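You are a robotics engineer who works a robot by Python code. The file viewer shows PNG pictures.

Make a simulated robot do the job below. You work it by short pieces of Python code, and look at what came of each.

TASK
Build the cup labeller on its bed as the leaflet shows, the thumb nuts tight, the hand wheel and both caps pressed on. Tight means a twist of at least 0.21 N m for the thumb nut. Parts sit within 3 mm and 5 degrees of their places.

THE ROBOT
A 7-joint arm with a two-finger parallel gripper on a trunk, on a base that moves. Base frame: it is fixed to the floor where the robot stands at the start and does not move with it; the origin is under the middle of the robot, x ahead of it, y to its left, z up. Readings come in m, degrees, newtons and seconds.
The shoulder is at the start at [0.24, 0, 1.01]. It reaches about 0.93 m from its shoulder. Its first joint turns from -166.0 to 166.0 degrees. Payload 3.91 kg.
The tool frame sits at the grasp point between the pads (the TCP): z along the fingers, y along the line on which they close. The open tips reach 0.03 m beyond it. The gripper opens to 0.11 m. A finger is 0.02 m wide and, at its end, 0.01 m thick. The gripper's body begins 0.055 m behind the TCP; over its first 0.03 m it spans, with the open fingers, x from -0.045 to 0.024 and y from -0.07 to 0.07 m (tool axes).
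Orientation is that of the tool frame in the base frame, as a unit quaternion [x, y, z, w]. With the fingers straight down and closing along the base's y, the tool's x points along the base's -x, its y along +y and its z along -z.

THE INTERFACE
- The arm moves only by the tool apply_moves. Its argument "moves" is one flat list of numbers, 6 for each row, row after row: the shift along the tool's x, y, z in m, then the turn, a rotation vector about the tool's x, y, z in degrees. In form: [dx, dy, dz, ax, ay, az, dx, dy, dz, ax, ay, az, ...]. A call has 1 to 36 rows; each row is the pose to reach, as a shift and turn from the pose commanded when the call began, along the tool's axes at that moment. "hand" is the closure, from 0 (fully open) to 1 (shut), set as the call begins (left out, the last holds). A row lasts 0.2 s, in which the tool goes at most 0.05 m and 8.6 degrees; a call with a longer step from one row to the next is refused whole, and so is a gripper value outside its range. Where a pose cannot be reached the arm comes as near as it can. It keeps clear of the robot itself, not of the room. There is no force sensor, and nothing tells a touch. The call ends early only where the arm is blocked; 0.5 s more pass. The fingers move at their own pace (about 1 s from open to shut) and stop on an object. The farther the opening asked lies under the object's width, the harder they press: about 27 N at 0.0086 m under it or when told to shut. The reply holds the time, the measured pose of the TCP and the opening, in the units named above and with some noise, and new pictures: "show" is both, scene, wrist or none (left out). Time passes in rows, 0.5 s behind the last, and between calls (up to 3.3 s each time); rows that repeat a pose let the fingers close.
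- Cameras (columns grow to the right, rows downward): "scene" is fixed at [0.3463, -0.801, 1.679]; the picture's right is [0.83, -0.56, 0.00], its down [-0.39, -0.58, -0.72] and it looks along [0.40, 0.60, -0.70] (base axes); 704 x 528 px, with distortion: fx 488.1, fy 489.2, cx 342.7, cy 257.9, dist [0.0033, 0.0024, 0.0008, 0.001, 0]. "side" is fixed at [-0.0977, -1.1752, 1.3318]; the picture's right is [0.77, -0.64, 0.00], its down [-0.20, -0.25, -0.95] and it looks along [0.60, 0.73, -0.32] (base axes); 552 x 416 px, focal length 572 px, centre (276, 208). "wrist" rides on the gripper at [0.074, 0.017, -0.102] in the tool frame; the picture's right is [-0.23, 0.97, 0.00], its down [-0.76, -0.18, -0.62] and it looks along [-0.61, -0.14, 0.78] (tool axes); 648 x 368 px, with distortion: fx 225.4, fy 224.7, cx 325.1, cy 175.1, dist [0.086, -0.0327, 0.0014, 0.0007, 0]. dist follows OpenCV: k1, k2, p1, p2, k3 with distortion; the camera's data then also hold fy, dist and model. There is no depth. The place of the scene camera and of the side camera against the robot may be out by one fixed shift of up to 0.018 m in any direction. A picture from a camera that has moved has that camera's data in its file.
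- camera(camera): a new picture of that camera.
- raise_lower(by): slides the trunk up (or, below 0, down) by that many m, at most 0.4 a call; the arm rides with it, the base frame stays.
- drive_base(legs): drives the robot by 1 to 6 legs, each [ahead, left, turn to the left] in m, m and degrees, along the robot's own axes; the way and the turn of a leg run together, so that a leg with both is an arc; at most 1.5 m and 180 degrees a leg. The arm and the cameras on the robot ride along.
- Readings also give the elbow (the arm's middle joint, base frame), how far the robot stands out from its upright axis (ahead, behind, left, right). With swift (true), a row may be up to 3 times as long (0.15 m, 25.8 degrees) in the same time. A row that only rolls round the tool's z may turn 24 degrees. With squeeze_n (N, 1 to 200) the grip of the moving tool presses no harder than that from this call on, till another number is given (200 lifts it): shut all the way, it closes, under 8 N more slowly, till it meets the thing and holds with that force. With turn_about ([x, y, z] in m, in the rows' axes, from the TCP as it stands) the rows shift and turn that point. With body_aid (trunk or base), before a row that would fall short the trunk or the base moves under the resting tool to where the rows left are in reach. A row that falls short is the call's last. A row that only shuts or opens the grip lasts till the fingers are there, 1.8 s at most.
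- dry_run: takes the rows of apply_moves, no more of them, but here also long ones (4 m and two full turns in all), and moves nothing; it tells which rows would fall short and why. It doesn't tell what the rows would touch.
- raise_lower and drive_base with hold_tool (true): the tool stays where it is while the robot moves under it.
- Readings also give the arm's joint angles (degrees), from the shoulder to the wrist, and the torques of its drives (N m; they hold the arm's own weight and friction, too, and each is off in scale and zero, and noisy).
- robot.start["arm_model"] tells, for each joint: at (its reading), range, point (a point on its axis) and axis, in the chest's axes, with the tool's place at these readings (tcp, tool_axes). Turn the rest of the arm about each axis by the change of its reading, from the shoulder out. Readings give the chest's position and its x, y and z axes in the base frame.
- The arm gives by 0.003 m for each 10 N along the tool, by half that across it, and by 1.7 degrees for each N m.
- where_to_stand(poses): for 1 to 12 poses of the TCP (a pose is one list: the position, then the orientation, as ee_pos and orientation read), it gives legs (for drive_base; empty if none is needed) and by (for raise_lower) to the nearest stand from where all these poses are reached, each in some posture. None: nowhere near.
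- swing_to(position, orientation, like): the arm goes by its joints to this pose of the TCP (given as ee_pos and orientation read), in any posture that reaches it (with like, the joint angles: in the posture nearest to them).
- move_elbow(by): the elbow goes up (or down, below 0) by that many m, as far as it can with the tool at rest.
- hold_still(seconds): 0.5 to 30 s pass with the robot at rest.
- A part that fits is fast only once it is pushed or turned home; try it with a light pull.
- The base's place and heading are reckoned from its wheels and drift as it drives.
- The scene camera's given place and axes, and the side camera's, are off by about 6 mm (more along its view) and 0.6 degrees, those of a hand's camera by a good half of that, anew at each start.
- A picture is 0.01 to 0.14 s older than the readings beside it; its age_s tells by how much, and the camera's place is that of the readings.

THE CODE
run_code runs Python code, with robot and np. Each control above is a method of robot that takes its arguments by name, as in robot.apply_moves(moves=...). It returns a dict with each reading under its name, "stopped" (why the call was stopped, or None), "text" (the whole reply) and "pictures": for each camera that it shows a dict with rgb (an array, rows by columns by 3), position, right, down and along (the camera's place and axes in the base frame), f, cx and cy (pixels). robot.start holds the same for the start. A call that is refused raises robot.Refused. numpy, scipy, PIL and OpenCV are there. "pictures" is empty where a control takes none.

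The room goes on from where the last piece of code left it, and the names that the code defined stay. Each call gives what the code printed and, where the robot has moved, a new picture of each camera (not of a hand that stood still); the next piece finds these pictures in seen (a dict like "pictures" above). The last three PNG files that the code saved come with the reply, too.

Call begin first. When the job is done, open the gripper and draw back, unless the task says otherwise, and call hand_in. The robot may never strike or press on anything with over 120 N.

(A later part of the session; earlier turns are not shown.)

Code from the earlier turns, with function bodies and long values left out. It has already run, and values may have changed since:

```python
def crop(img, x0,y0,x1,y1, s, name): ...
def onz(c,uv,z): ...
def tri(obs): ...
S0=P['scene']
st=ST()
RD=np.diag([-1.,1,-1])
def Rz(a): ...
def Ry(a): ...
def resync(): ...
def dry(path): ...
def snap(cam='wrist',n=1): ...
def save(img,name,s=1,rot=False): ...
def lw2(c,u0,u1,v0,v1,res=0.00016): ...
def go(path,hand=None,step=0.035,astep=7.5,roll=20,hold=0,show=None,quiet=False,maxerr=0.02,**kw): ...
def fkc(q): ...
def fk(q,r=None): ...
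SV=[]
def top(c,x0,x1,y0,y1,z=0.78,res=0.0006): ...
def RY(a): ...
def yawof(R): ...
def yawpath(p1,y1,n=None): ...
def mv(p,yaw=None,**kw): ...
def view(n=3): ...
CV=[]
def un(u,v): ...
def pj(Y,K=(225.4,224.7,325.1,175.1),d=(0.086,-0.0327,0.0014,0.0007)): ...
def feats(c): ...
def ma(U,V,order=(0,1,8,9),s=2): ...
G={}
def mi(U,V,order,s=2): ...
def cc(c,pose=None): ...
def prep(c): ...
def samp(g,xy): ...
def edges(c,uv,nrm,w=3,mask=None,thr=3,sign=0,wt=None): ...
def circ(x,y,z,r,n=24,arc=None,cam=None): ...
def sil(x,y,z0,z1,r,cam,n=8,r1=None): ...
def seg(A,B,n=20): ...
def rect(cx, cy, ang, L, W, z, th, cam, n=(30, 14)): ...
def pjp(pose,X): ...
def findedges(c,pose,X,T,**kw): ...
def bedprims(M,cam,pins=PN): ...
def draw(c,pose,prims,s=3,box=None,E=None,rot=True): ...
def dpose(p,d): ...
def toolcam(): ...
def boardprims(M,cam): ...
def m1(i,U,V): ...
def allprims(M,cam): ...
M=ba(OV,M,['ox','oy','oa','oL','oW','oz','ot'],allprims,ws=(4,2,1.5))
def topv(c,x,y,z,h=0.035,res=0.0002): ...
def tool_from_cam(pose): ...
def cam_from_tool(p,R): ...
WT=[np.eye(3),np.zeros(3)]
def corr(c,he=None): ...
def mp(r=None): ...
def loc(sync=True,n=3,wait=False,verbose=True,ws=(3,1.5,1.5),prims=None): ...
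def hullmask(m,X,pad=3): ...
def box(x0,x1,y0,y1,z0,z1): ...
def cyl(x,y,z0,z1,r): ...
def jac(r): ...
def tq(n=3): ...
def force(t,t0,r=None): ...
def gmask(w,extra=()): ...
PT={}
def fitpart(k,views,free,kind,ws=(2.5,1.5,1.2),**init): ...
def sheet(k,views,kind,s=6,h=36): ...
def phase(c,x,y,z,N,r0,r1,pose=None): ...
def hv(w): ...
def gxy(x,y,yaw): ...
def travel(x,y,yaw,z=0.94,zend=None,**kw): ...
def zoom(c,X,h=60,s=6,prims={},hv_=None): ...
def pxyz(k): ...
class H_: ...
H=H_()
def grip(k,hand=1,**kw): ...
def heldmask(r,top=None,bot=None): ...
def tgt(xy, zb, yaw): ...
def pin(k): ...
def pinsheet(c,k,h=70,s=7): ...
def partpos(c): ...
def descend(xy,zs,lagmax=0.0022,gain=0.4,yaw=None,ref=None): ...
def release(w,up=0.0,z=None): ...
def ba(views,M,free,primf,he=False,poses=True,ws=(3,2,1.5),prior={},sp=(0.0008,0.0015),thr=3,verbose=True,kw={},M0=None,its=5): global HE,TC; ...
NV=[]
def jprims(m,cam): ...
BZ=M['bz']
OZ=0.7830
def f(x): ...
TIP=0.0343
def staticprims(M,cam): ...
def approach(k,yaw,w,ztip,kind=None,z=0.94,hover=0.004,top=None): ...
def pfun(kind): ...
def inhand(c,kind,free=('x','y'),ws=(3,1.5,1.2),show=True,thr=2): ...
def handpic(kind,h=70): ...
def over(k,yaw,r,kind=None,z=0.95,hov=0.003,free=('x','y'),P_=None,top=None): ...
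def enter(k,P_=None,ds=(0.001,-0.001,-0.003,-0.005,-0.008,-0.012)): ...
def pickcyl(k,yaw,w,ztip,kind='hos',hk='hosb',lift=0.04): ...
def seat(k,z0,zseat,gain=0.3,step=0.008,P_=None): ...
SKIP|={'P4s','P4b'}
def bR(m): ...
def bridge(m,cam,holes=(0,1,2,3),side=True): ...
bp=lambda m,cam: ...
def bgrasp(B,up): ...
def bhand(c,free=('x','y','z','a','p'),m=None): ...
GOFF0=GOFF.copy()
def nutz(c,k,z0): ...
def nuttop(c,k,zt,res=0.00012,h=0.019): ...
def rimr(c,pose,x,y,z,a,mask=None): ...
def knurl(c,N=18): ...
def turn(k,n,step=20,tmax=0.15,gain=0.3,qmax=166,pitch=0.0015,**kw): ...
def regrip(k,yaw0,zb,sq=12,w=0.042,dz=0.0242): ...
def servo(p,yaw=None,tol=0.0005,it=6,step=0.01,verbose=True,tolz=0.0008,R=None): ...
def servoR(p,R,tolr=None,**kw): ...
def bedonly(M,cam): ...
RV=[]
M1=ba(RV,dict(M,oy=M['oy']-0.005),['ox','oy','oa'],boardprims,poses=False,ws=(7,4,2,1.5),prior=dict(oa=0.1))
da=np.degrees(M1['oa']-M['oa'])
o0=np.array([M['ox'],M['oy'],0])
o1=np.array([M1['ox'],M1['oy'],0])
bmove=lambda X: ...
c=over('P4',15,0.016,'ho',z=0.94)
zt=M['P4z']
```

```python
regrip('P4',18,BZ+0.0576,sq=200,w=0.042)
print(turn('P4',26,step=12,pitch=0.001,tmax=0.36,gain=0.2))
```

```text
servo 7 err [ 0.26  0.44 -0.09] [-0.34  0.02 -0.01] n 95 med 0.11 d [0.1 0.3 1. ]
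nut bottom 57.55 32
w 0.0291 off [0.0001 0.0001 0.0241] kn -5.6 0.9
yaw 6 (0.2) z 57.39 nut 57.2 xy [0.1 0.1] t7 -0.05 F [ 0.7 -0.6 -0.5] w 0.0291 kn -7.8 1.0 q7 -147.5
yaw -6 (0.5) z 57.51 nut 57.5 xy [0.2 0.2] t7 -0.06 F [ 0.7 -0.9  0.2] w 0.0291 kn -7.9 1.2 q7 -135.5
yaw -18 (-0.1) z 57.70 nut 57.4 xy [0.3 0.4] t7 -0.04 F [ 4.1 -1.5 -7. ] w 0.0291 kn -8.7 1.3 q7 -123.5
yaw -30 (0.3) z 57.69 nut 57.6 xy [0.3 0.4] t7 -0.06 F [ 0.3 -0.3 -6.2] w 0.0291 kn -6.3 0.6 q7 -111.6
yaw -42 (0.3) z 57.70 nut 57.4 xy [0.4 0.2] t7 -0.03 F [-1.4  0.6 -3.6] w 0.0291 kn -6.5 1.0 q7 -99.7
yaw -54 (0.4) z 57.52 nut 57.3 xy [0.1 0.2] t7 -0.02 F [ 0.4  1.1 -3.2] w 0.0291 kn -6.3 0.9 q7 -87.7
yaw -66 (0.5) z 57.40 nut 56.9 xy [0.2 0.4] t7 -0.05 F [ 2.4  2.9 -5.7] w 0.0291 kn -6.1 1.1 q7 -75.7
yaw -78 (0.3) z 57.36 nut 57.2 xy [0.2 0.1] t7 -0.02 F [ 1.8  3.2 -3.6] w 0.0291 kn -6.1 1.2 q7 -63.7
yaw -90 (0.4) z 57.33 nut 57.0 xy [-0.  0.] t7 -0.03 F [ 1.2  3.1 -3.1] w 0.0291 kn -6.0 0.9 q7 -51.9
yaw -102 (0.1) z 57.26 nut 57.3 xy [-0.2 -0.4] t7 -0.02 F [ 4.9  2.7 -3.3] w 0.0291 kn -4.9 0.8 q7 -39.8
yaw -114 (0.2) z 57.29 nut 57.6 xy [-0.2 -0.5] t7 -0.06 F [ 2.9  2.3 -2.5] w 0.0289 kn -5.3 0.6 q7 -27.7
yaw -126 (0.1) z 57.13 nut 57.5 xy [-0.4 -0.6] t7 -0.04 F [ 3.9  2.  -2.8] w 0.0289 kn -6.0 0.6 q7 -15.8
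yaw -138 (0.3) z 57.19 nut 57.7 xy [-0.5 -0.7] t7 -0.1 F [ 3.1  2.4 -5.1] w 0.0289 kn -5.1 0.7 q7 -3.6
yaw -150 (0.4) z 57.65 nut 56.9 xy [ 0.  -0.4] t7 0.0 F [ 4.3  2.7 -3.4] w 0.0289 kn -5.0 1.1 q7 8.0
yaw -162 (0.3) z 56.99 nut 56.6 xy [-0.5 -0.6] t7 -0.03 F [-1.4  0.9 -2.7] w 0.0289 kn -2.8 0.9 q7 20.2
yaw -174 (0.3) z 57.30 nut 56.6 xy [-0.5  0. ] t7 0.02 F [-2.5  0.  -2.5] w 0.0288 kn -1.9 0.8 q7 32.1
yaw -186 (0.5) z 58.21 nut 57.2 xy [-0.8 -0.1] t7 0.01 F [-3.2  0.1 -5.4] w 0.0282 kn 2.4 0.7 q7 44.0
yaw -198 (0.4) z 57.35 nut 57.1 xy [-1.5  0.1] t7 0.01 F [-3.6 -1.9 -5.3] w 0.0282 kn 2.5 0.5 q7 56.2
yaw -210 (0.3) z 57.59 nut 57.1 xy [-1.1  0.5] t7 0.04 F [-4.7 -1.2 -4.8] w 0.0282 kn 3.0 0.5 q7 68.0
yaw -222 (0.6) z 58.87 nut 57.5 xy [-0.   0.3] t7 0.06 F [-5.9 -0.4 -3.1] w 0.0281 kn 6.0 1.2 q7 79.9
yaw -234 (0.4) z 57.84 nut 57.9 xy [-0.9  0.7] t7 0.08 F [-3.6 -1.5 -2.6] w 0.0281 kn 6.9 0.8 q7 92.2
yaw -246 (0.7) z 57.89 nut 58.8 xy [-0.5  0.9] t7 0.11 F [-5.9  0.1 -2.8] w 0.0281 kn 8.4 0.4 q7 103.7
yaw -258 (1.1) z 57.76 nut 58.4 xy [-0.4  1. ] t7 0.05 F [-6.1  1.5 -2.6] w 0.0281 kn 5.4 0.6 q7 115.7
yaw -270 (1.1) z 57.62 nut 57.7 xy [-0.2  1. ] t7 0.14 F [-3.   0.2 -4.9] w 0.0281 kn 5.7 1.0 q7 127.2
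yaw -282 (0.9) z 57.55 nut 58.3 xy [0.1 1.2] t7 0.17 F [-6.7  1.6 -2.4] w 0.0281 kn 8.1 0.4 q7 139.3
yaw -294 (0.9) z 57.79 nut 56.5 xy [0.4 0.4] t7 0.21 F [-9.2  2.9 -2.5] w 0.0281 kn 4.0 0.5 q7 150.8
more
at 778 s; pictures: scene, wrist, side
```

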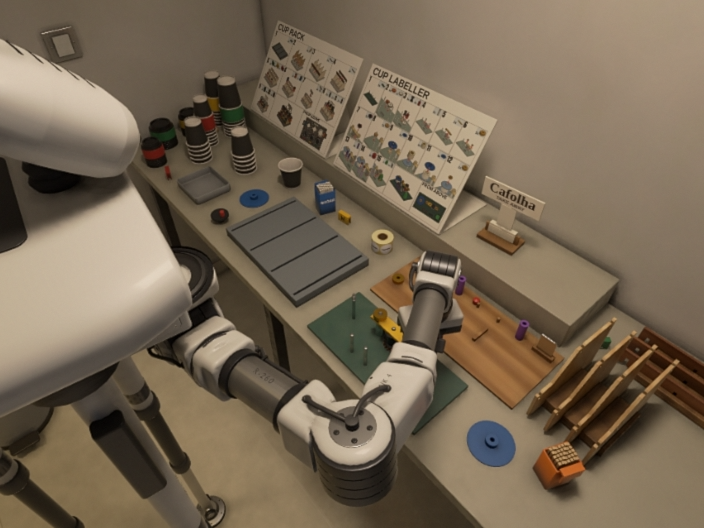

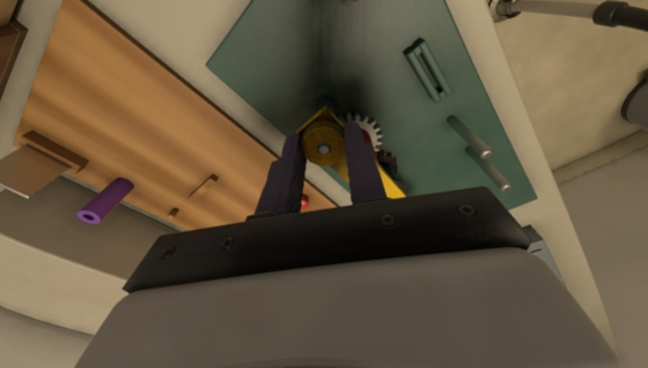

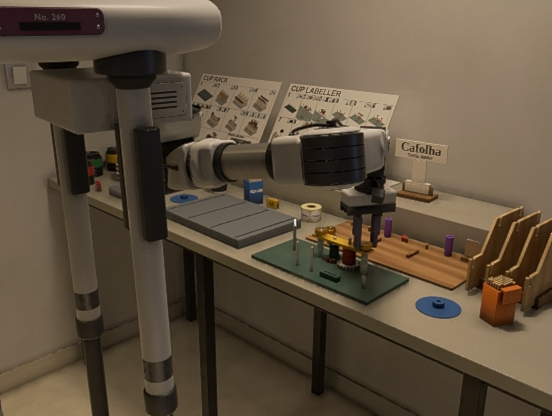

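```python
regrip('P4',15,BZ+0.0567,sq=200,w=0.042)
print(turn('P4',11,step=4,pitch=0.0005,tmax=0.40,gain=0.1))
```

```text
servo 0 err [ 0.34  0.25 -0.41] [-0.3   0.02  0.12] n 88 med 0.11 d [ 0.2  0.3 -0.8]
nut bottom 56.64 32
w 0.0289 off [0.0001 0.0001 0.0242] kn -2.9 1.5
yaw 11 (0.5) z 56.52 nut 56.4 xy [-0.3 -0. ] t7 -0.08 F [ 0.6 -1.8  1.3] w 0.0285 kn -0.4 1.4 q7 -152.6
yaw 7 (0.5) z 56.64 nut 56.6 xy [0.3 0.2] t7 0.11 F [ 1.5 -2.9  0.8] w 0.0284 kn 4.3 1.1 q7 -148.8
yaw 3 (1.0) z 56.48 nut 56.4 xy [-0. -0.] t7 0.23 F [ 0.8 -2.6  1. ] w 0.0284 kn 5.4 1.2 q7 -145.2
yaw -1 (0.6) z 56.34 nut 56.5 xy [-0.2  0.1] t7 0.2 F [ 2.  -2.3  0.8] w 0.0284 kn 7.0 1.4 q7 -141.0
yaw -5 (1.1) z 56.58 nut 56.7 xy [-0.1  0.2] t7 0.26 F [ 0.6 -4.1  0.9] w 0.0284 kn 6.9 1.4 q7 -137.3
yaw -9 (1.1) z 56.42 nut 56.2 xy [-0.3  0.3] t7 0.24 F [ 0.7 -4.6 -0.6] w 0.0284 kn 7.6 1.4 q7 -133.2
yaw -13 (1.0) z 56.53 nut 56.6 xy [-0.1  0.4] t7 0.28 F [ 1.7 -3.3 -0.7] w 0.0284 kn 7.9 1.4 q7 -129.1
yaw -17 (0.9) z 56.56 nut 56.2 xy [-0.4  0.8] t7 0.21 F [ 3.9 -2.7 -0.6] w 0.0284 kn 7.0 1.4 q7 -125.1
yaw -21 (0.8) z 56.67 nut 56.7 xy [-0.7  0.8] t7 0.2 F [-3.2 -2.1  1. ] w 0.0287 kn -8.7 1.2 q7 -121.2
yaw -25 (0.9) z 56.79 nut 57.2 xy [-0.2  0.5] t7 0.18 F [-3.9 -2.9 -1.5] w 0.0288 kn -7.4 0.4 q7 -117.4
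yaw -29 (0.1) z 56.84 nut 56.2 xy [-0.5  0.8] t7 0.08 F [-2.9  0.9 -1.9] w 0.0289 kn -2.2 1.1 q7 -112.9
more
at 800 s; pictures: scene, wrist, side
```

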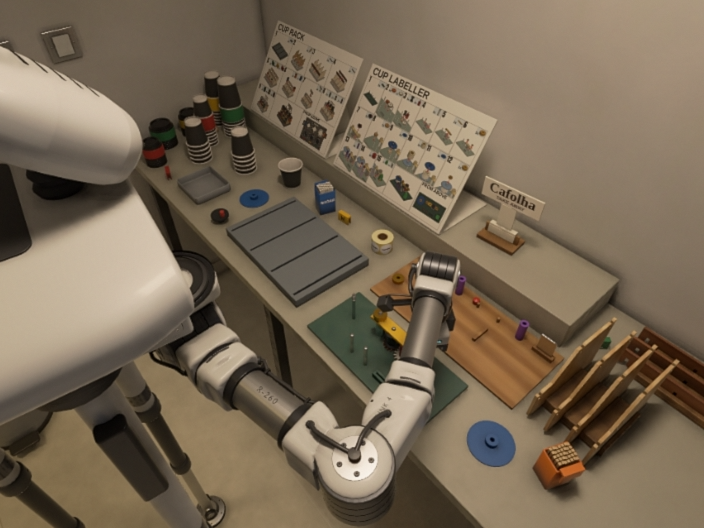

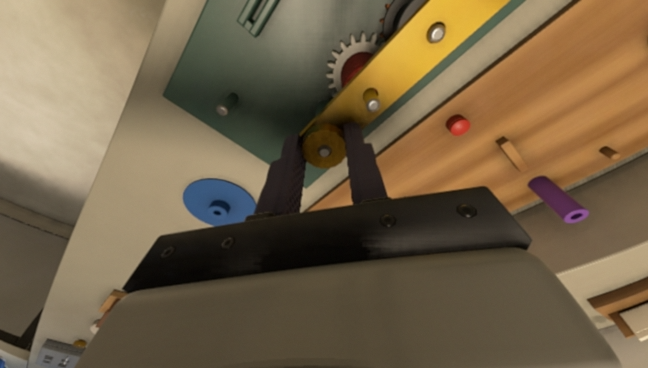

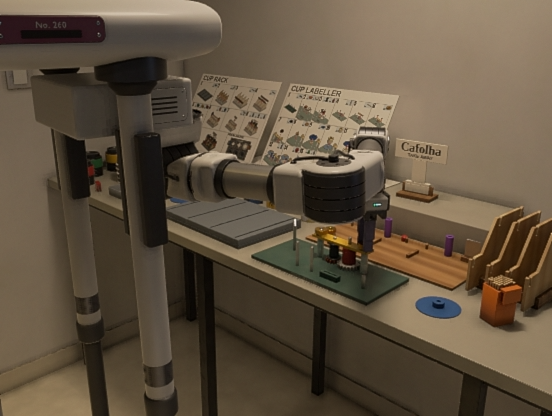

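```python
release(0.044,z=0.95)
def pp(i,u,z): return onz(cc(CV[i]),u,z)
for n,U,V in [('pedal',250,603),('binbase L',215,590),('binbase R',300,585),('foot1',222,852),('foot2',385,820)]:
    print(n,pp(*mi(U,V,(14,15,16,17)),0.0))
for n,U,V in [('strip a',908,545),('strip b',982,510),('cord',1290,600),('foot',940,675),('thing',1265,780)]:
    print(n,pp(*mi(U,V,(10,11,12,13)),0.0))
TZ=0.779
def sv(i,U,V): return (647-((U+.5)/2.5-.5),229-((V+.5)/2.5-.5))
for n,U,V,z in [('wheel',1015,545,0.80),('disc',926,332,0.79),('cone',590,205,0.79),('cup',931,148,0.86),('stack',696,176,0.90),('stack2',385,318,0.90)]:
    print(n,onz(cc(SV[1]),sv(1,U,V),z))
print(onz(S0,[(219,214),(254,196),(290,165),(240,131)],0.80))
mv([0.78,-0.25,1.0],-60)
mv([0.80,0.02,1.02],0,hand=0);st.mask=None
dry([(np.array([0.70,0.22,1.02]),RY(30)),(np.array([0.62,0.33,0.84]),RY(30))])
```

```text
t 803.8 p [ 0.7911 -0.4181  0.9509] err mm [2.  0.4 0.9] deg [0.2 0.2 0.3] w 0.044 q [80.6, 98.5, -80.3, 117.5, -77.7, 94.6, -113.8] 
pedal [-0.1816  0.4969  0.    ]
binbase L [-0.2863  0.5545  0.    ]
binbase R [-0.0768  0.5431  0.    ]
foot1 [-0.0085 -0.1003  0.    ]
foot2 [ 0.2749 -0.0914  0.    ]
strip a [-0.3873 -0.2866  0.    ]
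strip b [-0.6716 -0.1553  0.    ]
cord [-0.803   0.5829  0.    ]
foot [-0.009  -0.0963  0.    ]
thing [-0.1727  0.5055  0.    ]
wheel [0.6539 0.2943 0.8   ]
disc [0.7758 0.3297 0.79  ]
cone [0.8737 0.6041 0.79  ]
cup [0.8931 0.326  0.86  ]
stack [0.8321 0.4931 0.9   ]
stack2 [0.735  0.6412 0.9   ]
[[0.6618 0.2989 0.8   ]
 [0.783  0.3195 0.8   ]
 [0.9536 0.4035 0.8   ]
 [0.9131 0.6902 0.8   ]]
t 805.4 p [ 0.7767 -0.2511  1.0006] err mm [-3.3 -1.1  0.6] deg [ 0.2 -0.4 -0. ] w 0.044 q [63.7, 109.7, -76.1, 123.1, -66.2, 89.9, -58.8] 
t 807.4 p [0.7954 0.02   1.0229] err mm [-4.6 -0.   2.9] deg [ 0.2  0.2 -0.1] w 0.1101 q [17.0, 108.7, -80.8, 100.1, -69.7, 95.1, -95.1] 
every row is in reach
at 807 s; pictures: scene, wrist, side
```

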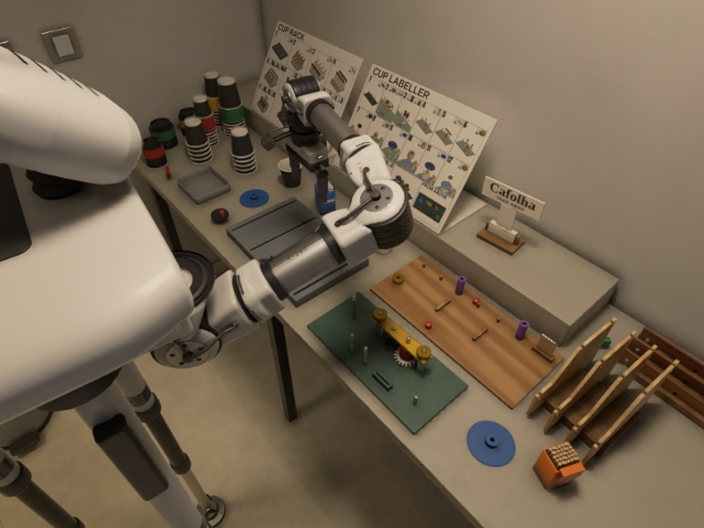

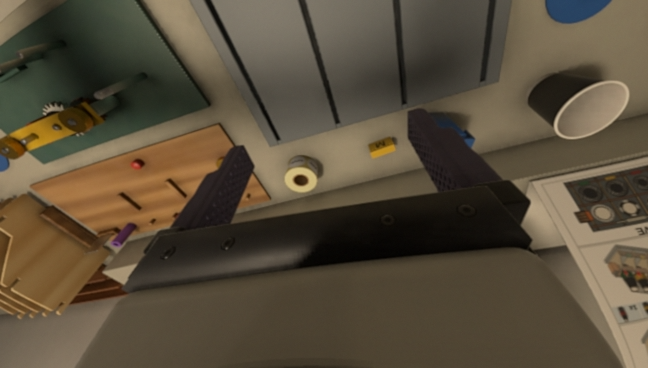

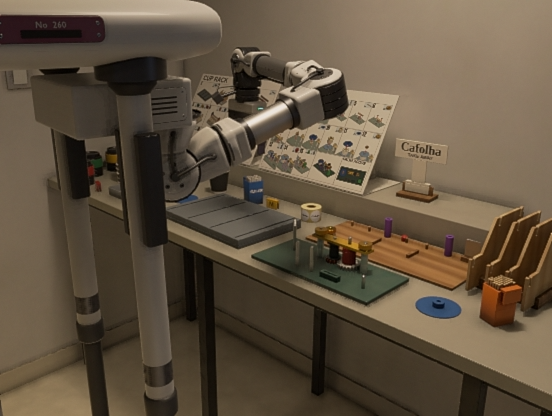

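```python
def look(n=3):
    st.r=robot.hold_still(seconds=0.5);c=snap(n=n);c['r']={k:v for k,v in st.r.items() if k!='pictures'};c['WT']=[WT[0].copy(),WT[1].copy()]
    c['pose']=corr(c);c['tool']=tool_from_cam(c['pose'])
    if st.mask is not None: c['mask']=st.mask
    return c
WV=[]
for x,y,z,yw in [(0.76,0.20,1.04,60),(0.70,0.29,1.03,80),(0.67,0.29,0.92,60),(0.66,0.29,0.90,0),(0.66,0.28,0.90,-80),(0.64,0.29,0.90,-160)]:
    mv([x,y,z],yw);WV.append(look())
save(np.vstack([WV[i]['rgb'][:230] for i in (1,0)]),'a.png',2.6,True)
save(np.vstack([WV[i]['rgb'][:230] for i in (5,4,3,2)]),'b.png',2,True)
```

```text
t 809.4 p [0.7557 0.1983 1.044 ] err mm [-4.3 -1.7  4. ] deg [0.2 0.1 0.3] w 0.1101 q [-13.6, 106.5, -82.2, 74.8, -75.7, 101.4, -149.9] 
t 811.1 p [0.6976 0.2896 1.0344] err mm [-2.4 -0.4  4.4] deg [-0.1  0.2  0.2] w 0.1101 q [-30.4, 105.3, -84.8, 61.4, -78.7, 101.8, -167.2] 
t 812.9 p [0.6679 0.2906 0.9252] err mm [-2.1  0.6  5.2] deg [ 0.1 -0.2  0.4] w 0.1101 q [-27.9, 98.0, -90.0, 73.2, -82.4, 92.2, -139.8] 
t 815.3 p [0.6565 0.2899 0.9044] err mm [-3.5 -0.1  4.4] deg [0.1 0.  0.1] w 0.1101 q [-27.8, 98.1, -93.2, 75.3, -81.4, 88.8, -77.9] 
t 818.6 p [0.6567 0.2791 0.9044] err mm [-3.3 -0.9  4.4] deg [ 0.4 -0.2 -0. ] w 0.1101 q [-26.1, 101.8, -97.4, 78.5, -77.1, 85.0, 2.8] 
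t 821.9 p [0.6373 0.2905 0.9043] err mm [-2.7  0.5  4.3] deg [ 0.4 -0.3 -0.2] w 0.1101 q [-29.4, 105.7, -102.6, 78.0, -72.2, 81.1, 83.8]
at 822 s; pictures: scene, wrist, side, a.png, b.png
```

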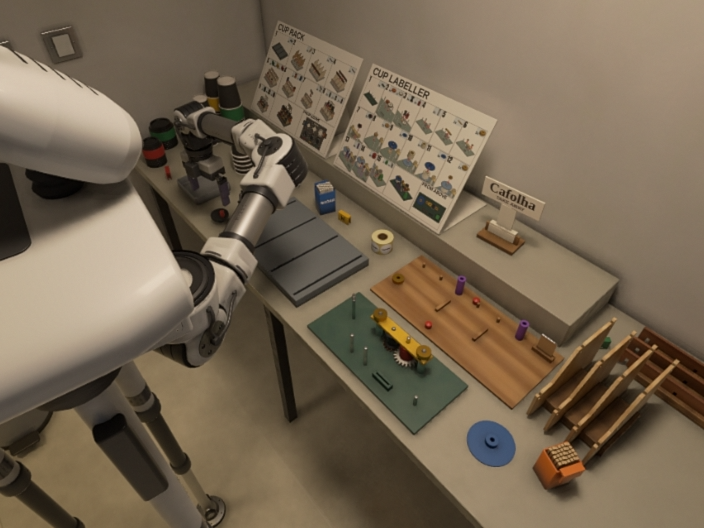

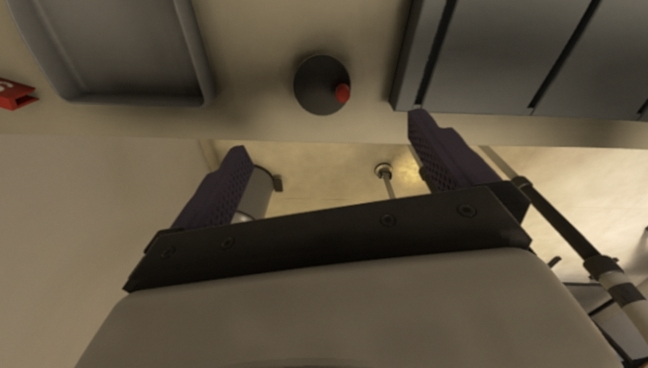

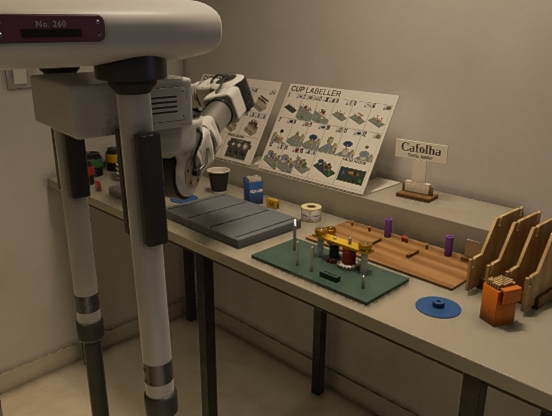

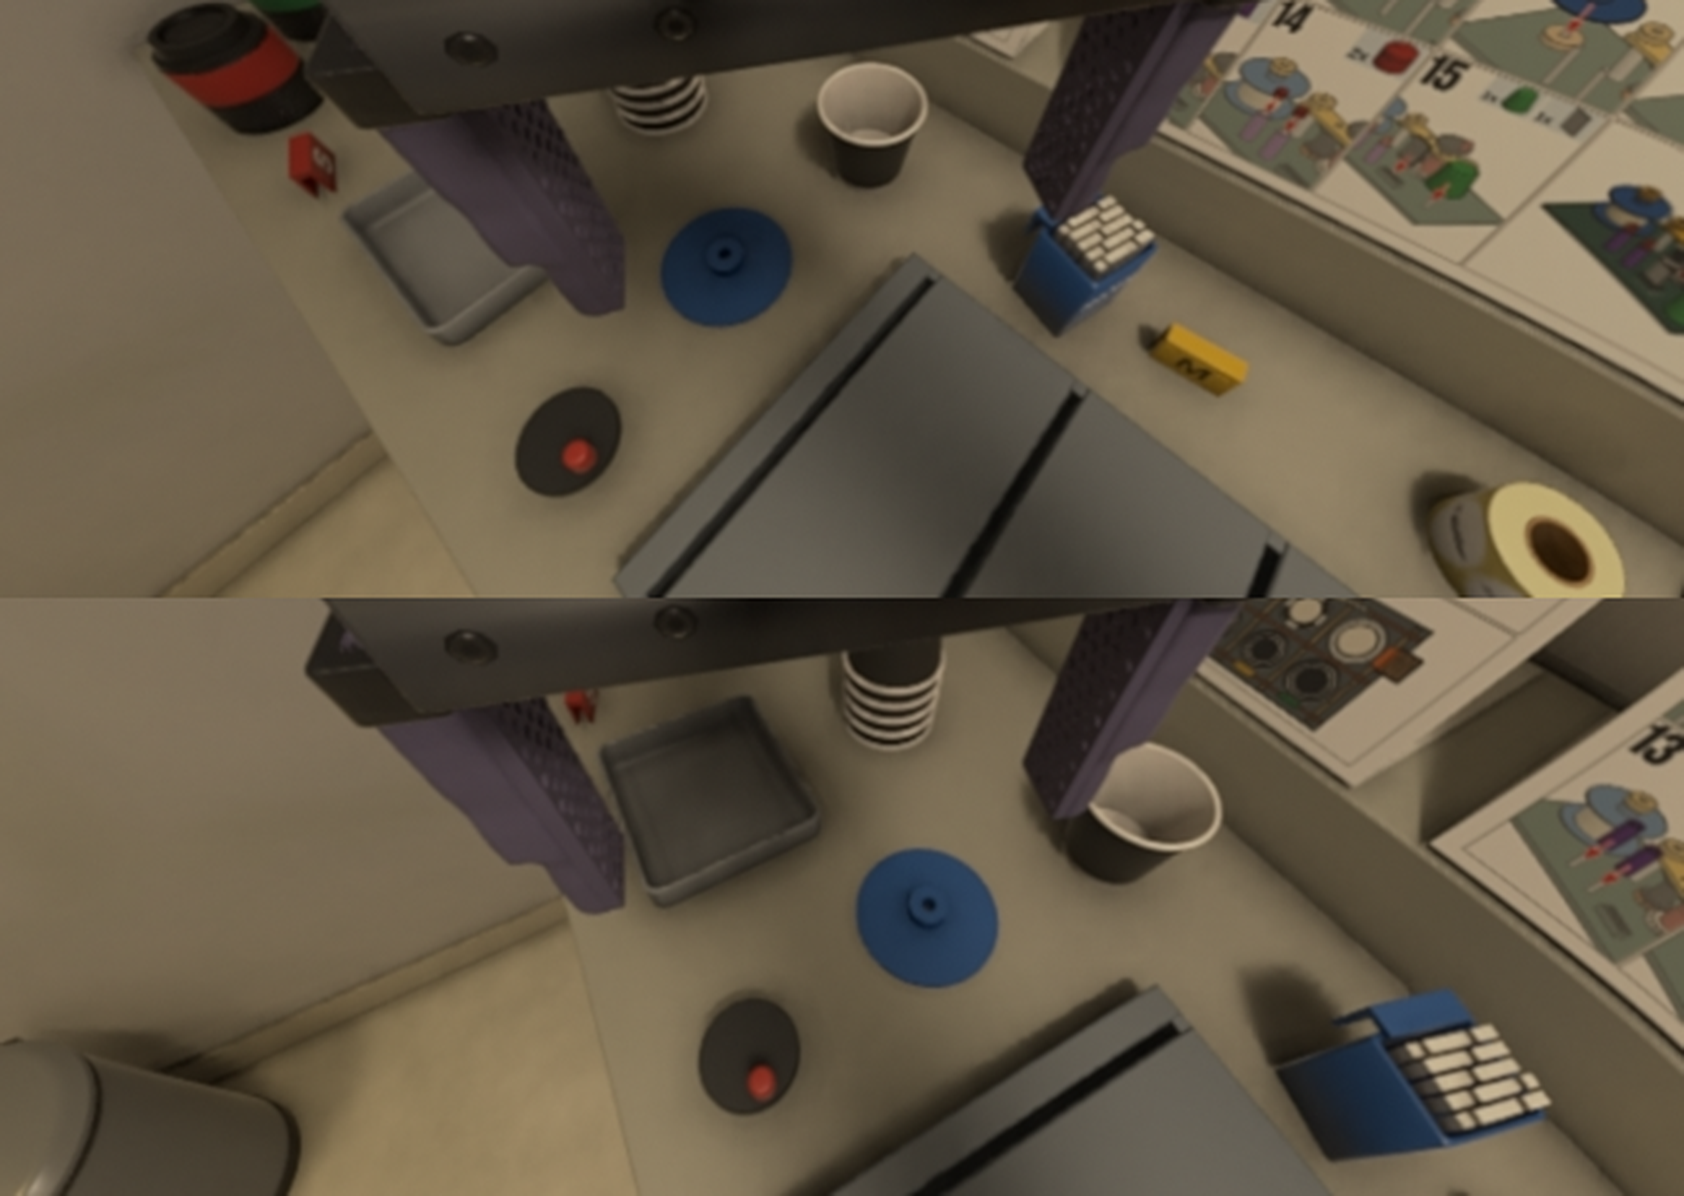

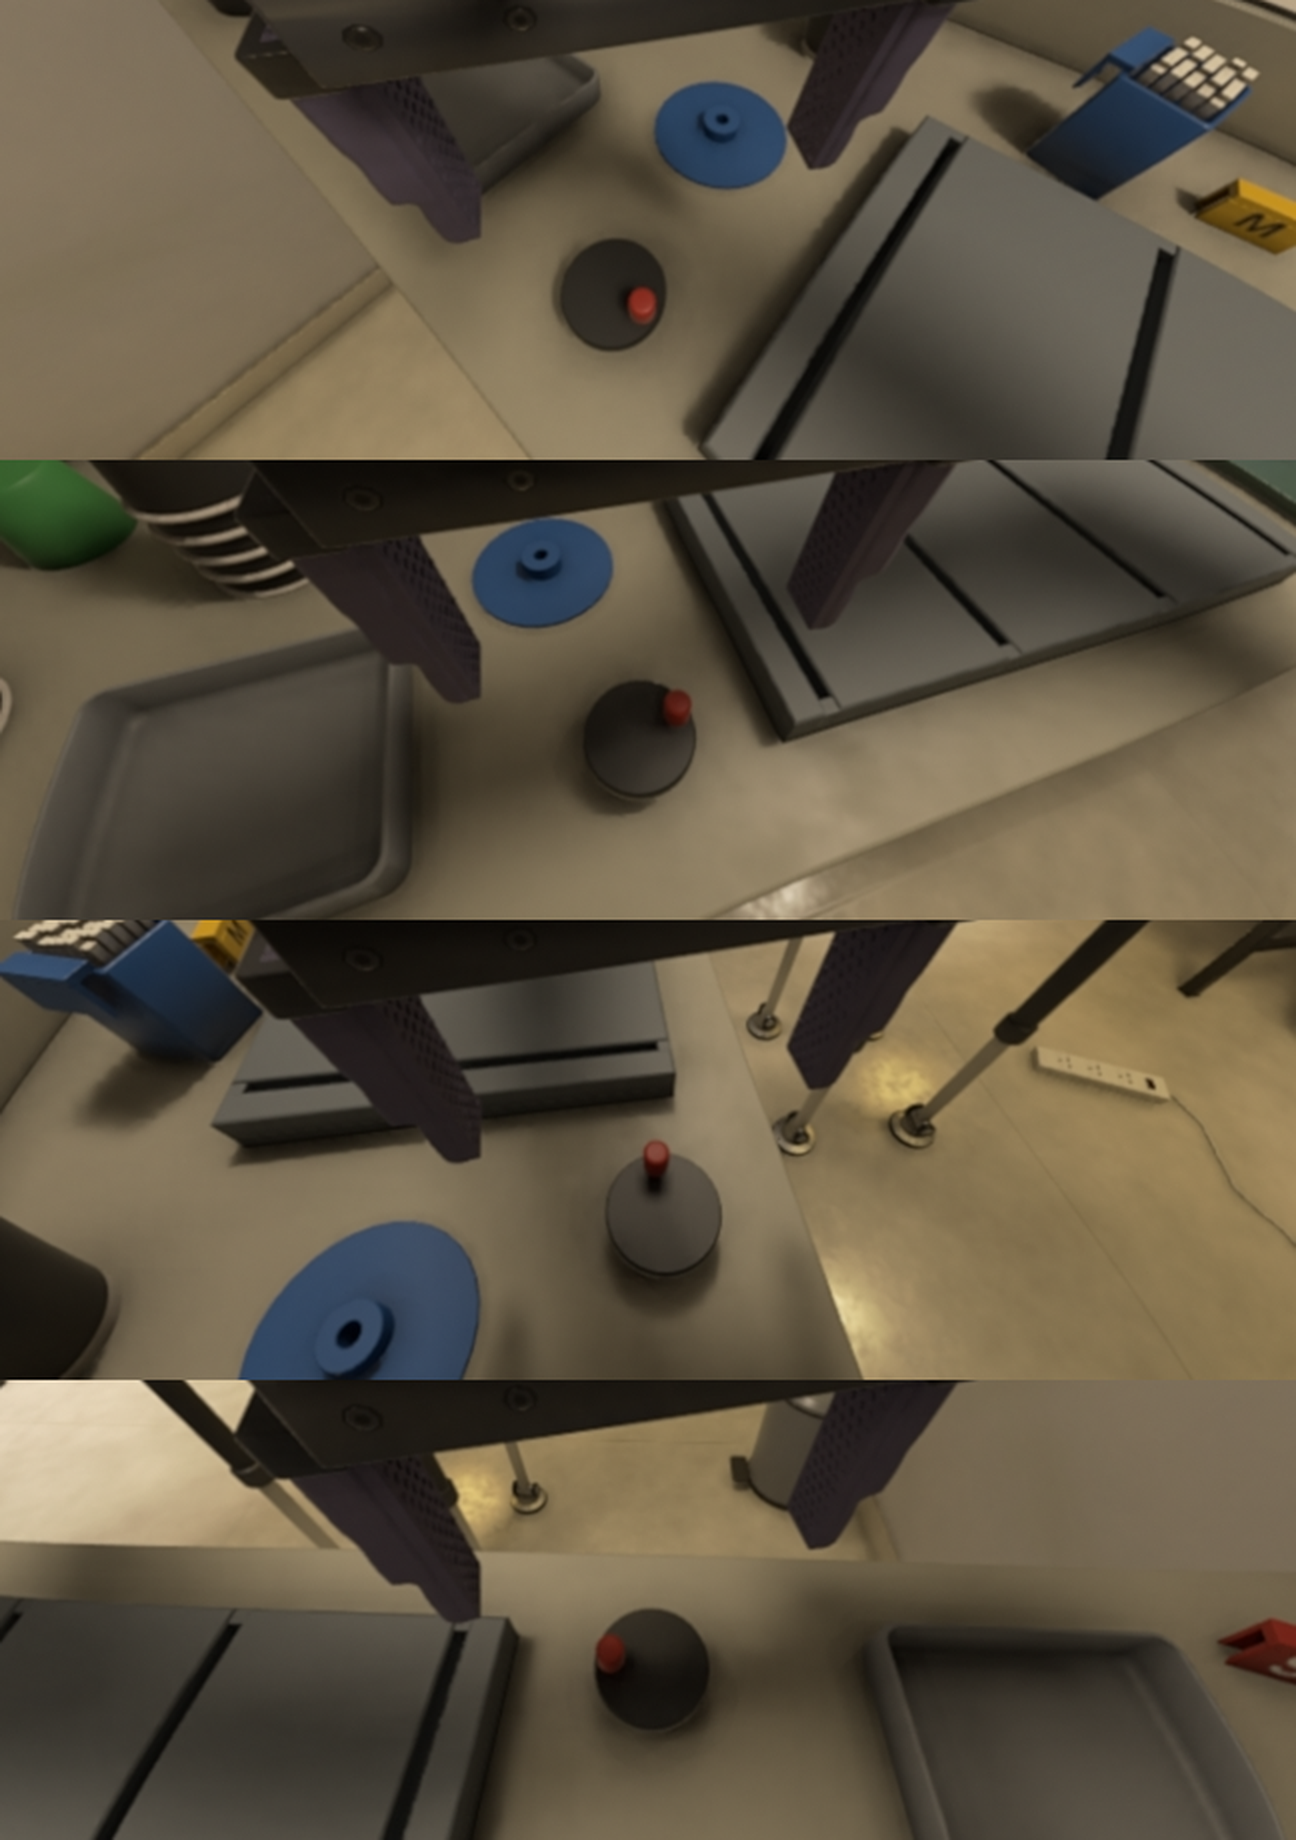

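```python
o=(5,4,3,2);mw=lambda U,V:(lambda a:(cc(WV[a[0]]),a[1]))(mi(U,V,o))
print('wheel',*tri([mw(613,294),mw(639,738),mw(663,1212),mw(652,1668)]))
print('knob',*tri([mw(642,302),mw(678,703),mw(656,1153),mw(610,1650)]))
print('hub',*tri([mw(722,119),mw(541,555),mw(349,1333)]))
def discp(m,cam,p='d'):
    x,y,z=m[p+'x'],m[p+'y'],m[p+'z']
    return {p+'h':circ(x,y,z,m['drh'],16),p+'u':circ(x,y,z,m['dru'],20),p+'f':circ(x,y,z-m['dhu'],m['dr'],24,arc=(100,260),cam=cam),p+'n':circ(x,y,z-m['dH'],m['dr'],24,arc=(-80,80),cam=cam)}
def wheelp(m,cam):
    return {'wf':circ(m['x'],m['y'],m['z'],m['r'],24,arc=(95,265),cam=cam),'wn':circ(m['x'],m['y'],m['z']-m['th'],m['r'],24,arc=(-80,80),cam=cam)}
Xw=tri([mw(613,294),mw(639,738),mw(663,1212),mw(652,1668)])[0];Xd=tri([mw(722,119),mw(541,555),mw(349,1333)])[0]
W=dict(x=Xw[0],y=Xw[1],z=Xw[2],r=0.024,th=0.006,dx=Xd[0],dy=Xd[1],dz=Xd[2],drh=0.0044,dru=0.0115,dhu=0.009,dH=0.012,dr=0.044)
wp=lambda m,cam:{**wheelp(m,cam),**discp(m,cam)}
W=ba(WV,W,list(W),wp,ws=(4,2.5,1.5,1.2))
save(np.vstack([np.hstack([zoom(c,[W['x'],W['y'],W['z']],40,5,wp(W,c['pose'][0])) for c in WV[2:]]),np.hstack([zoom(c,[W['dx'],W['dy'],W['dz']],40,5,wp(W,c['pose'][0])) for c in WV[1:5]])]),'a.png')
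vs=[CV[i] for i in (0,4,8,9,10)]+[RV[1],RV[2],NV[2]]
D1=ba(vs,dict(W,dx=G['d1'][0],dy=G['d1'][1],dz=0.791),['dx','dy','dz','drh','dru','dhu','dH','dr'],discp,poses=False,ws=(4,2.5,1.5,1.2))
save(np.hstack([zoom(c,[D1['dx'],D1['dy'],D1['dz']],55,4,discp(D1,c['pose'][0])) for c in vs[1::2]]),'b.png')
```

```text
wheel [0.6506 0.2962 0.7911] [array([-0.6, -0.3]), array([0.6, 0.2]), array([ 0.2, -0.9]), array([0.5, 1.1])]
knob [0.6534 0.2784 0.8162] [array([-0.3, -0.6]), array([1. , 0.3]), array([ 0.4, -0.6]), array([0.6, 1.1])]
hub [0.7754 0.3324 0.7904] [array([-0. , -0.4]), array([0.4, 0.4]), array([-0.2,  0.1])]
n 638 med px 0.09 x=0.6501(0.37) y=0.2961(0.38) z=0.7976(0.98) r=0.0258(0.10) th=0.0034(0.40) dx=0.7748(0.56) dy=0.3328(0.45) dz=0.7898(1.01) drh=0.0039(0.06) dru=0.0116(0.06) dhu=0.0121(0.17) dH=0.0144(0.24) dr=0.0446(0.17)
n 520 med px 0.11 dx=0.8003(0.03) dy=-0.6087(0.06) dz=0.7897(0.07) drh=0.0039(0.04) dru=0.0117(0.08) dhu=0.0121(0.09) dH=0.0144(0.10) dr=0.0446(0.05)
at 822 s; pictures: a.png, b.png
```

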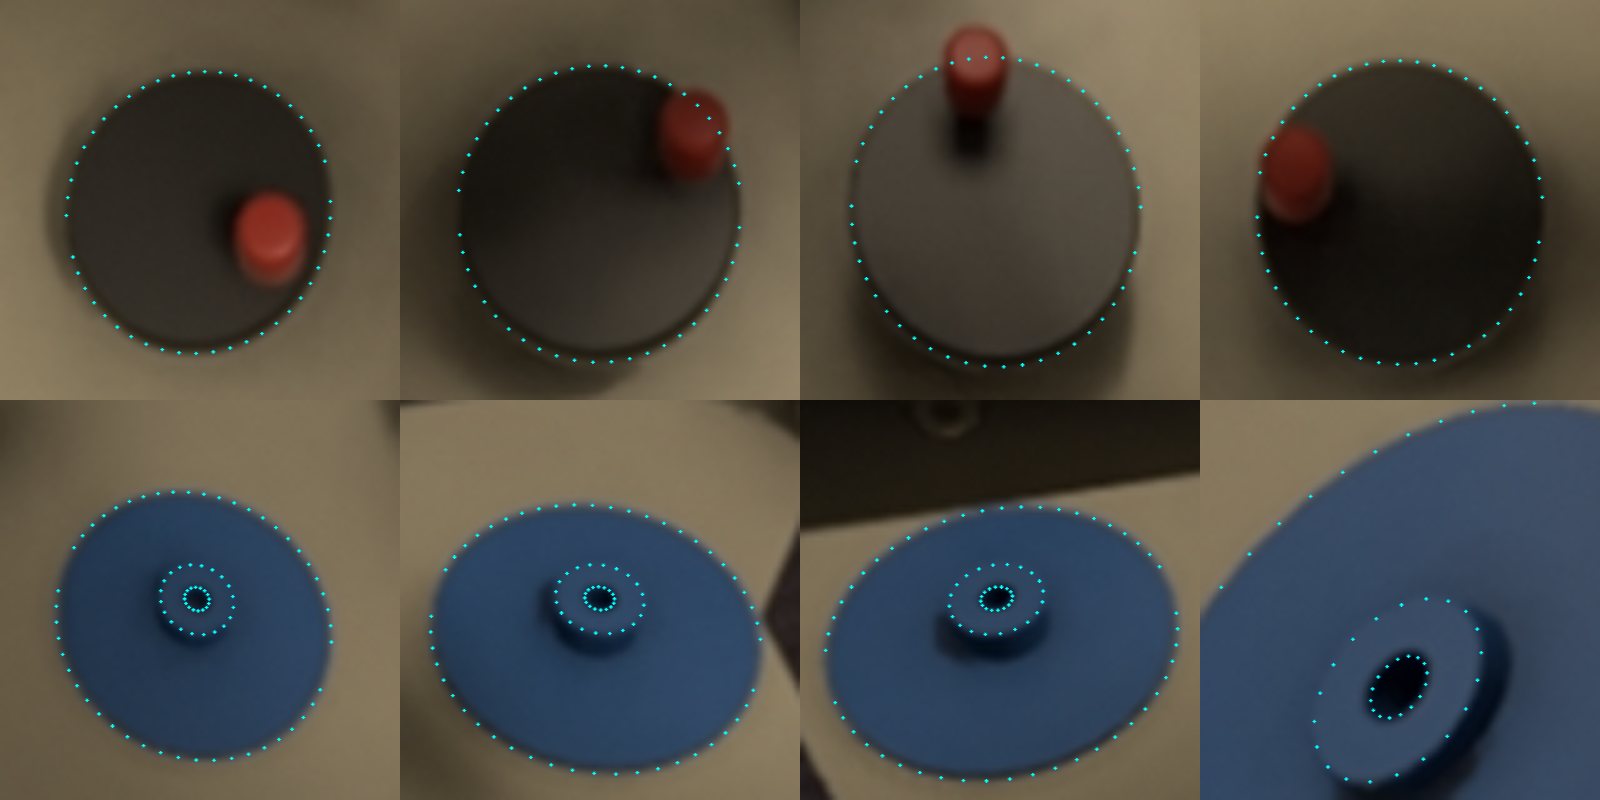

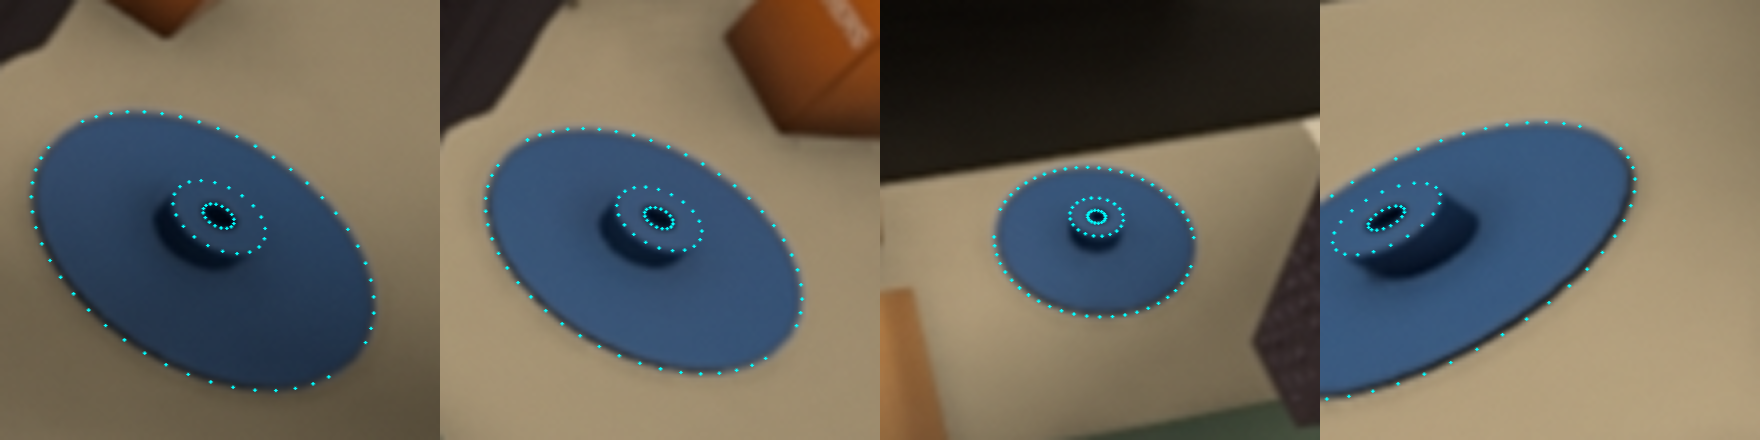

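```python
TZ=0.775
st.prims=None
_loc=loc
def loc(sync=True,n=3,wait=False,verbose=True,ws=(3,1.5,1.5),prims=None):
    return _loc(sync,n,wait,verbose,ws,prims or st.prims)
kn=ba(WV,dict(x=0.6534,y=0.2784,z=0.8175,r=0.0055,H=0.015),['x','y','z','r'],pfun('f'),poses=False,ws=(3,2,1.2));kang=np.degrees(np.arctan2(kn['y']-W['y'],kn['x']-W['x']));print(kang,np.hypot(kn['y']-W['y'],kn['x']-W['x']))
GOFF=GOFF0.copy()
st.prims=lambda m,cam:wp(W,cam)
yaw=kang
mv([0.655,0.29,0.90],yaw,hand=hv(0.068));st.mask=gmask(st.r['width']);c=loc(ws=(5,3,1.5))
c=servo([*gxy(W['x'],W['y'],yaw),W['z']+TIP+0.022],tol=0.001)
c=servo([*gxy(W['x'],W['y'],yaw),W['z']+TIP+0.003],tol=0.0008)
c=servo([*gxy(W['x'],W['y'],yaw),W['z']+TIP-0.011],tol=0.0007,step=0.005)
PT['hw']=dict(x=W['x'],y=W['y'],z=W['z'],r=W['r'],H=W['th'])
c=grip('hw',squeeze_n=200);H.h=W['z']-TZ;H.m=None;inhand(c,'fb')
st.prims=None
mv(st.p+[0,0,0.04],step=0.01,quiet=True);c=look();m=inhand(c,'fb');save(handpic('fb',70),'b.png')
```

```text
n 107 med px 0.11 x=0.6527(0.04) y=0.2783(0.04) z=0.8174(0.26) r=0.0057(0.07)
-81.55090882613835 0.01794298581730693
t 825.2 p [0.6521 0.2888 0.9034] err mm [-2.9 -1.2  3.4] deg [ 0.1  0.2 -0. ] w 0.0684 q [-28.2, 101.2, -97.4, 75.8, -77.1, 85.4, 3.7] 
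loc [0.6531 0.2907 0.9027] vs cmd mm [-1.92  0.75  2.75] deg [ 0.24  0.28 -0.17] n 105 med 0.14 sd [0.27 0.29 0.18] d [-0.4  0.1 -1. ]
servo 1 err [ 0.01 -0.05  0.67] [-0.01 -0.12  0.01] n 112 med 0.14 d [-0.7  0.4 -0.2]
servo 3 err [-0.68 -0.35  0.47] [ 0.26  0.19 -0.17] n 106 med 0.15 d [ 0.   0.3 -0.6]
servo 1 err [-0.58  0.36 -0.23] [ 0.03 -0.14 -0.26] n 104 med 0.18 d [-1.2 -0.1  0.5]
grip w 0.0501 top dz in tool 0.0233 tool [0.6491 0.2948 0.8208]
n 23 med px 0.17 x=-0.0007(0.07) y=-0.0000(0.10)
n 19 med px 0.42 x=-0.0007(0.11) y=0.0001(0.12)
at 835 s; pictures: scene, wrist, side, b.png
```

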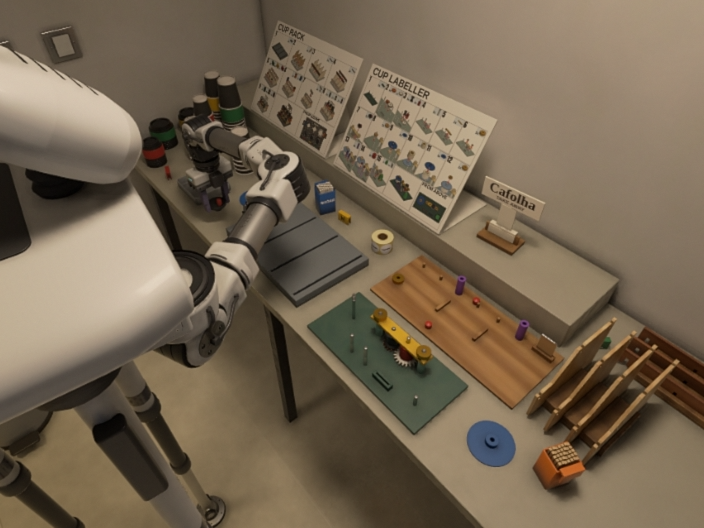

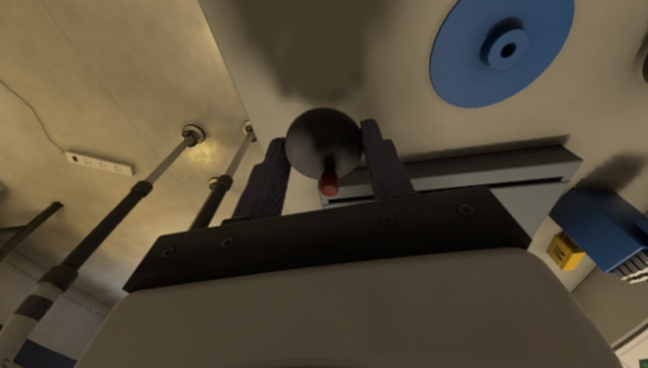

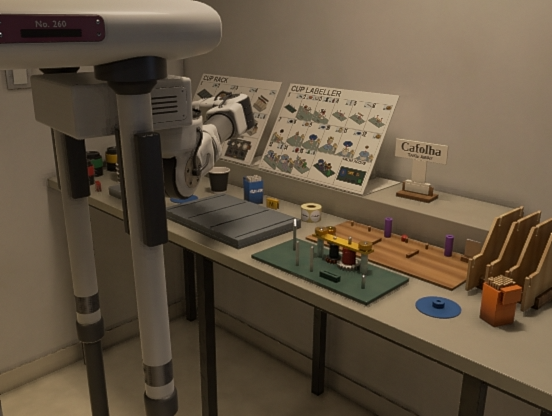

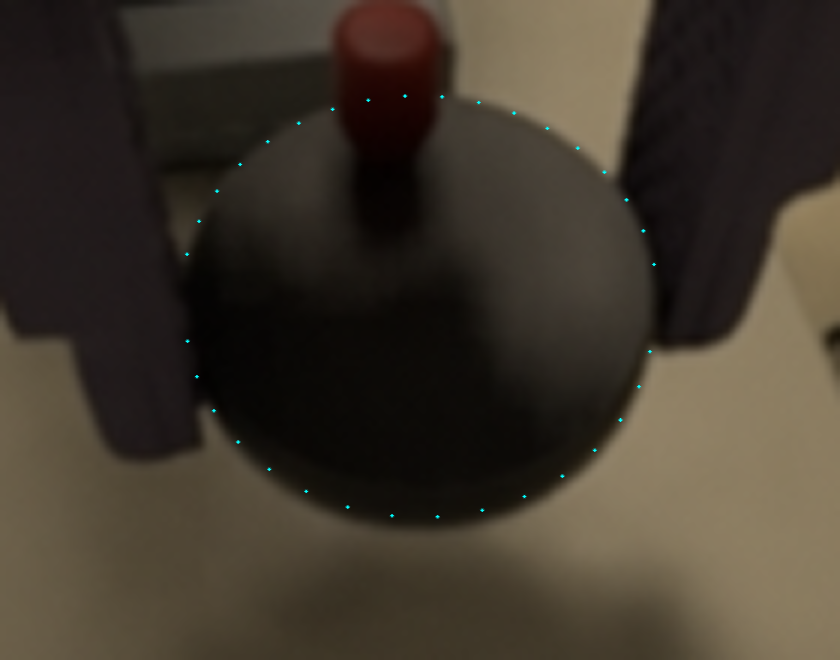

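```python
def whand(m,cam):
    R=Ry(np.degrees(m['p']))@Rz(np.degrees(m['a']));o=np.array([m['x'],m['y'],m['z']]);cl=R.T@(cam-o);Wd=lambda a:(a[0]@R.T+o,a[1]@R.T)
    return {'f':Wd(circ(0,0,0,m['r'],30,arc=(95,265),cam=cl)),'n':Wd(circ(0,0,-m['th'],m['r'],30,arc=(-75,75),cam=cl)),'k':Wd(circ(0.01794,0,0.0198,0.0057,16,arc=(100,260),cam=cl-[0,0,0])),'ks':Wd(sil(0.01794,0,0.008,0.017,0.0057,cl,5))}
def wfit(c,free,m):
    d=dict(rgb=c['rgb'],pose=cam_from_tool(np.zeros(3),RD),mask=gmask(st.r['width']))
    m=ba([d],m,free,whand,poses=False,ws=(3,1.5,1.2),prior=dict(a=0.1,p=0.1),thr=2);H.d=d;return m
WH=dict(x=-0.0007,y=0,z=-H.dz,r=0.0258,th=0.006,a=0.,p=0.)
WH=wfit(c,['x','y','th','a'],WH);W1=wfit(c,['x','y','th','a','p'],WH)
a=zoom(H.d,[0,0,-0.02],70,6,whand(WH,H.d['pose'][0]),60)
heldmask(0.028,top=0.002,bot=0.032)
mv([0.67,0.27,0.96]);mv([0.74,0.05,0.97]);mv([0.76,-0.25,0.97],-84);c=loc()
T=tgt(pin('P3'),BZ+0.0695+0.025,-84);mv([T[0],T[1],0.97]);mv(T);c=loc();W2=wfit(c,['x','y','th','a'],WH)
save(np.hstack([a,zoom(H.d,[0,0,-0.02],70,6,whand(W2,H.d['pose'][0]),60)]),'a.png')
s=snap('side',6);crop(s['rgb'],300,190,400,280,10,'b.png')
```

```text
n 65 med px 0.12 x=-0.0005(0.06) y=0.0000(0.07) th=0.0067(0.22) a=-0.0179(5.10)
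n 65 med px 0.12 x=-0.0007(0.10) y=0.0001(0.07) th=0.0062(0.34) a=-0.0154(5.12) p=-0.0164(7.53)
t 835.8 p [0.6696 0.2713 0.9618] err mm [-0.4  1.3  1.8] deg [ 0.1 -0.2  0.3] w 0.0501 q [-24.9, 105.7, -93.9, 76.6, -74.0, 89.9, 1.6] 
t 837.5 p [0.7378 0.0516 0.9728] err mm [-2.2  1.6  2.8] deg [ 0.2 -0.1  0.2] w 0.0501 q [12.9, 108.2, -85.6, 108.5, -71.5, 88.2, -3.3] 
t 839.8 p [ 0.7561 -0.2485  0.9712] err mm [-3.9  1.5  1.2] deg [ 0.  -0.   0.3] w 0.0501 q [63.5, 101.7, -75.9, 128.5, -72.0, 93.4, -30.0] 
loc [ 0.7563 -0.2491  0.9712] vs cmd mm [-3.72  0.94  1.21] deg [ 0.08 -0.09  0.33] n 148 med 0.19 sd [0.24 0.3  0.18] d [-1.   0.2  0.2]
t 841.0 p [ 0.7857 -0.376   0.9722] err mm [1.  1.3 2.2] deg [-0.1  0.1  0.2] w 0.0501 q [76.4, 98.4, -76.3, 120.0, -75.9, 97.5, -51.1] 
t 841.9 p [ 0.7905 -0.3762  0.9274] err mm [5.8 1.1 0.3] deg [-0.2  0.1  0.2] w 0.0501 q [76.5, 95.4, -81.7, 121.7, -81.2, 94.3, -50.7] 
loc [ 0.7892 -0.3756  0.9271] vs cmd mm [ 4.49  1.73 -0.03] deg [-0.16  0.   -0.03] n 153 med 0.16 sd [0.2  0.19 0.14] d [ 0.7 -0.1 -0.9]
n 69 med px 0.12 x=-0.0008(0.06) y=-0.0000(0.07) th=0.0036(0.22) a=-0.0086(4.91)
at 842 s; pictures: scene, wrist, side, a.png, b.png
```

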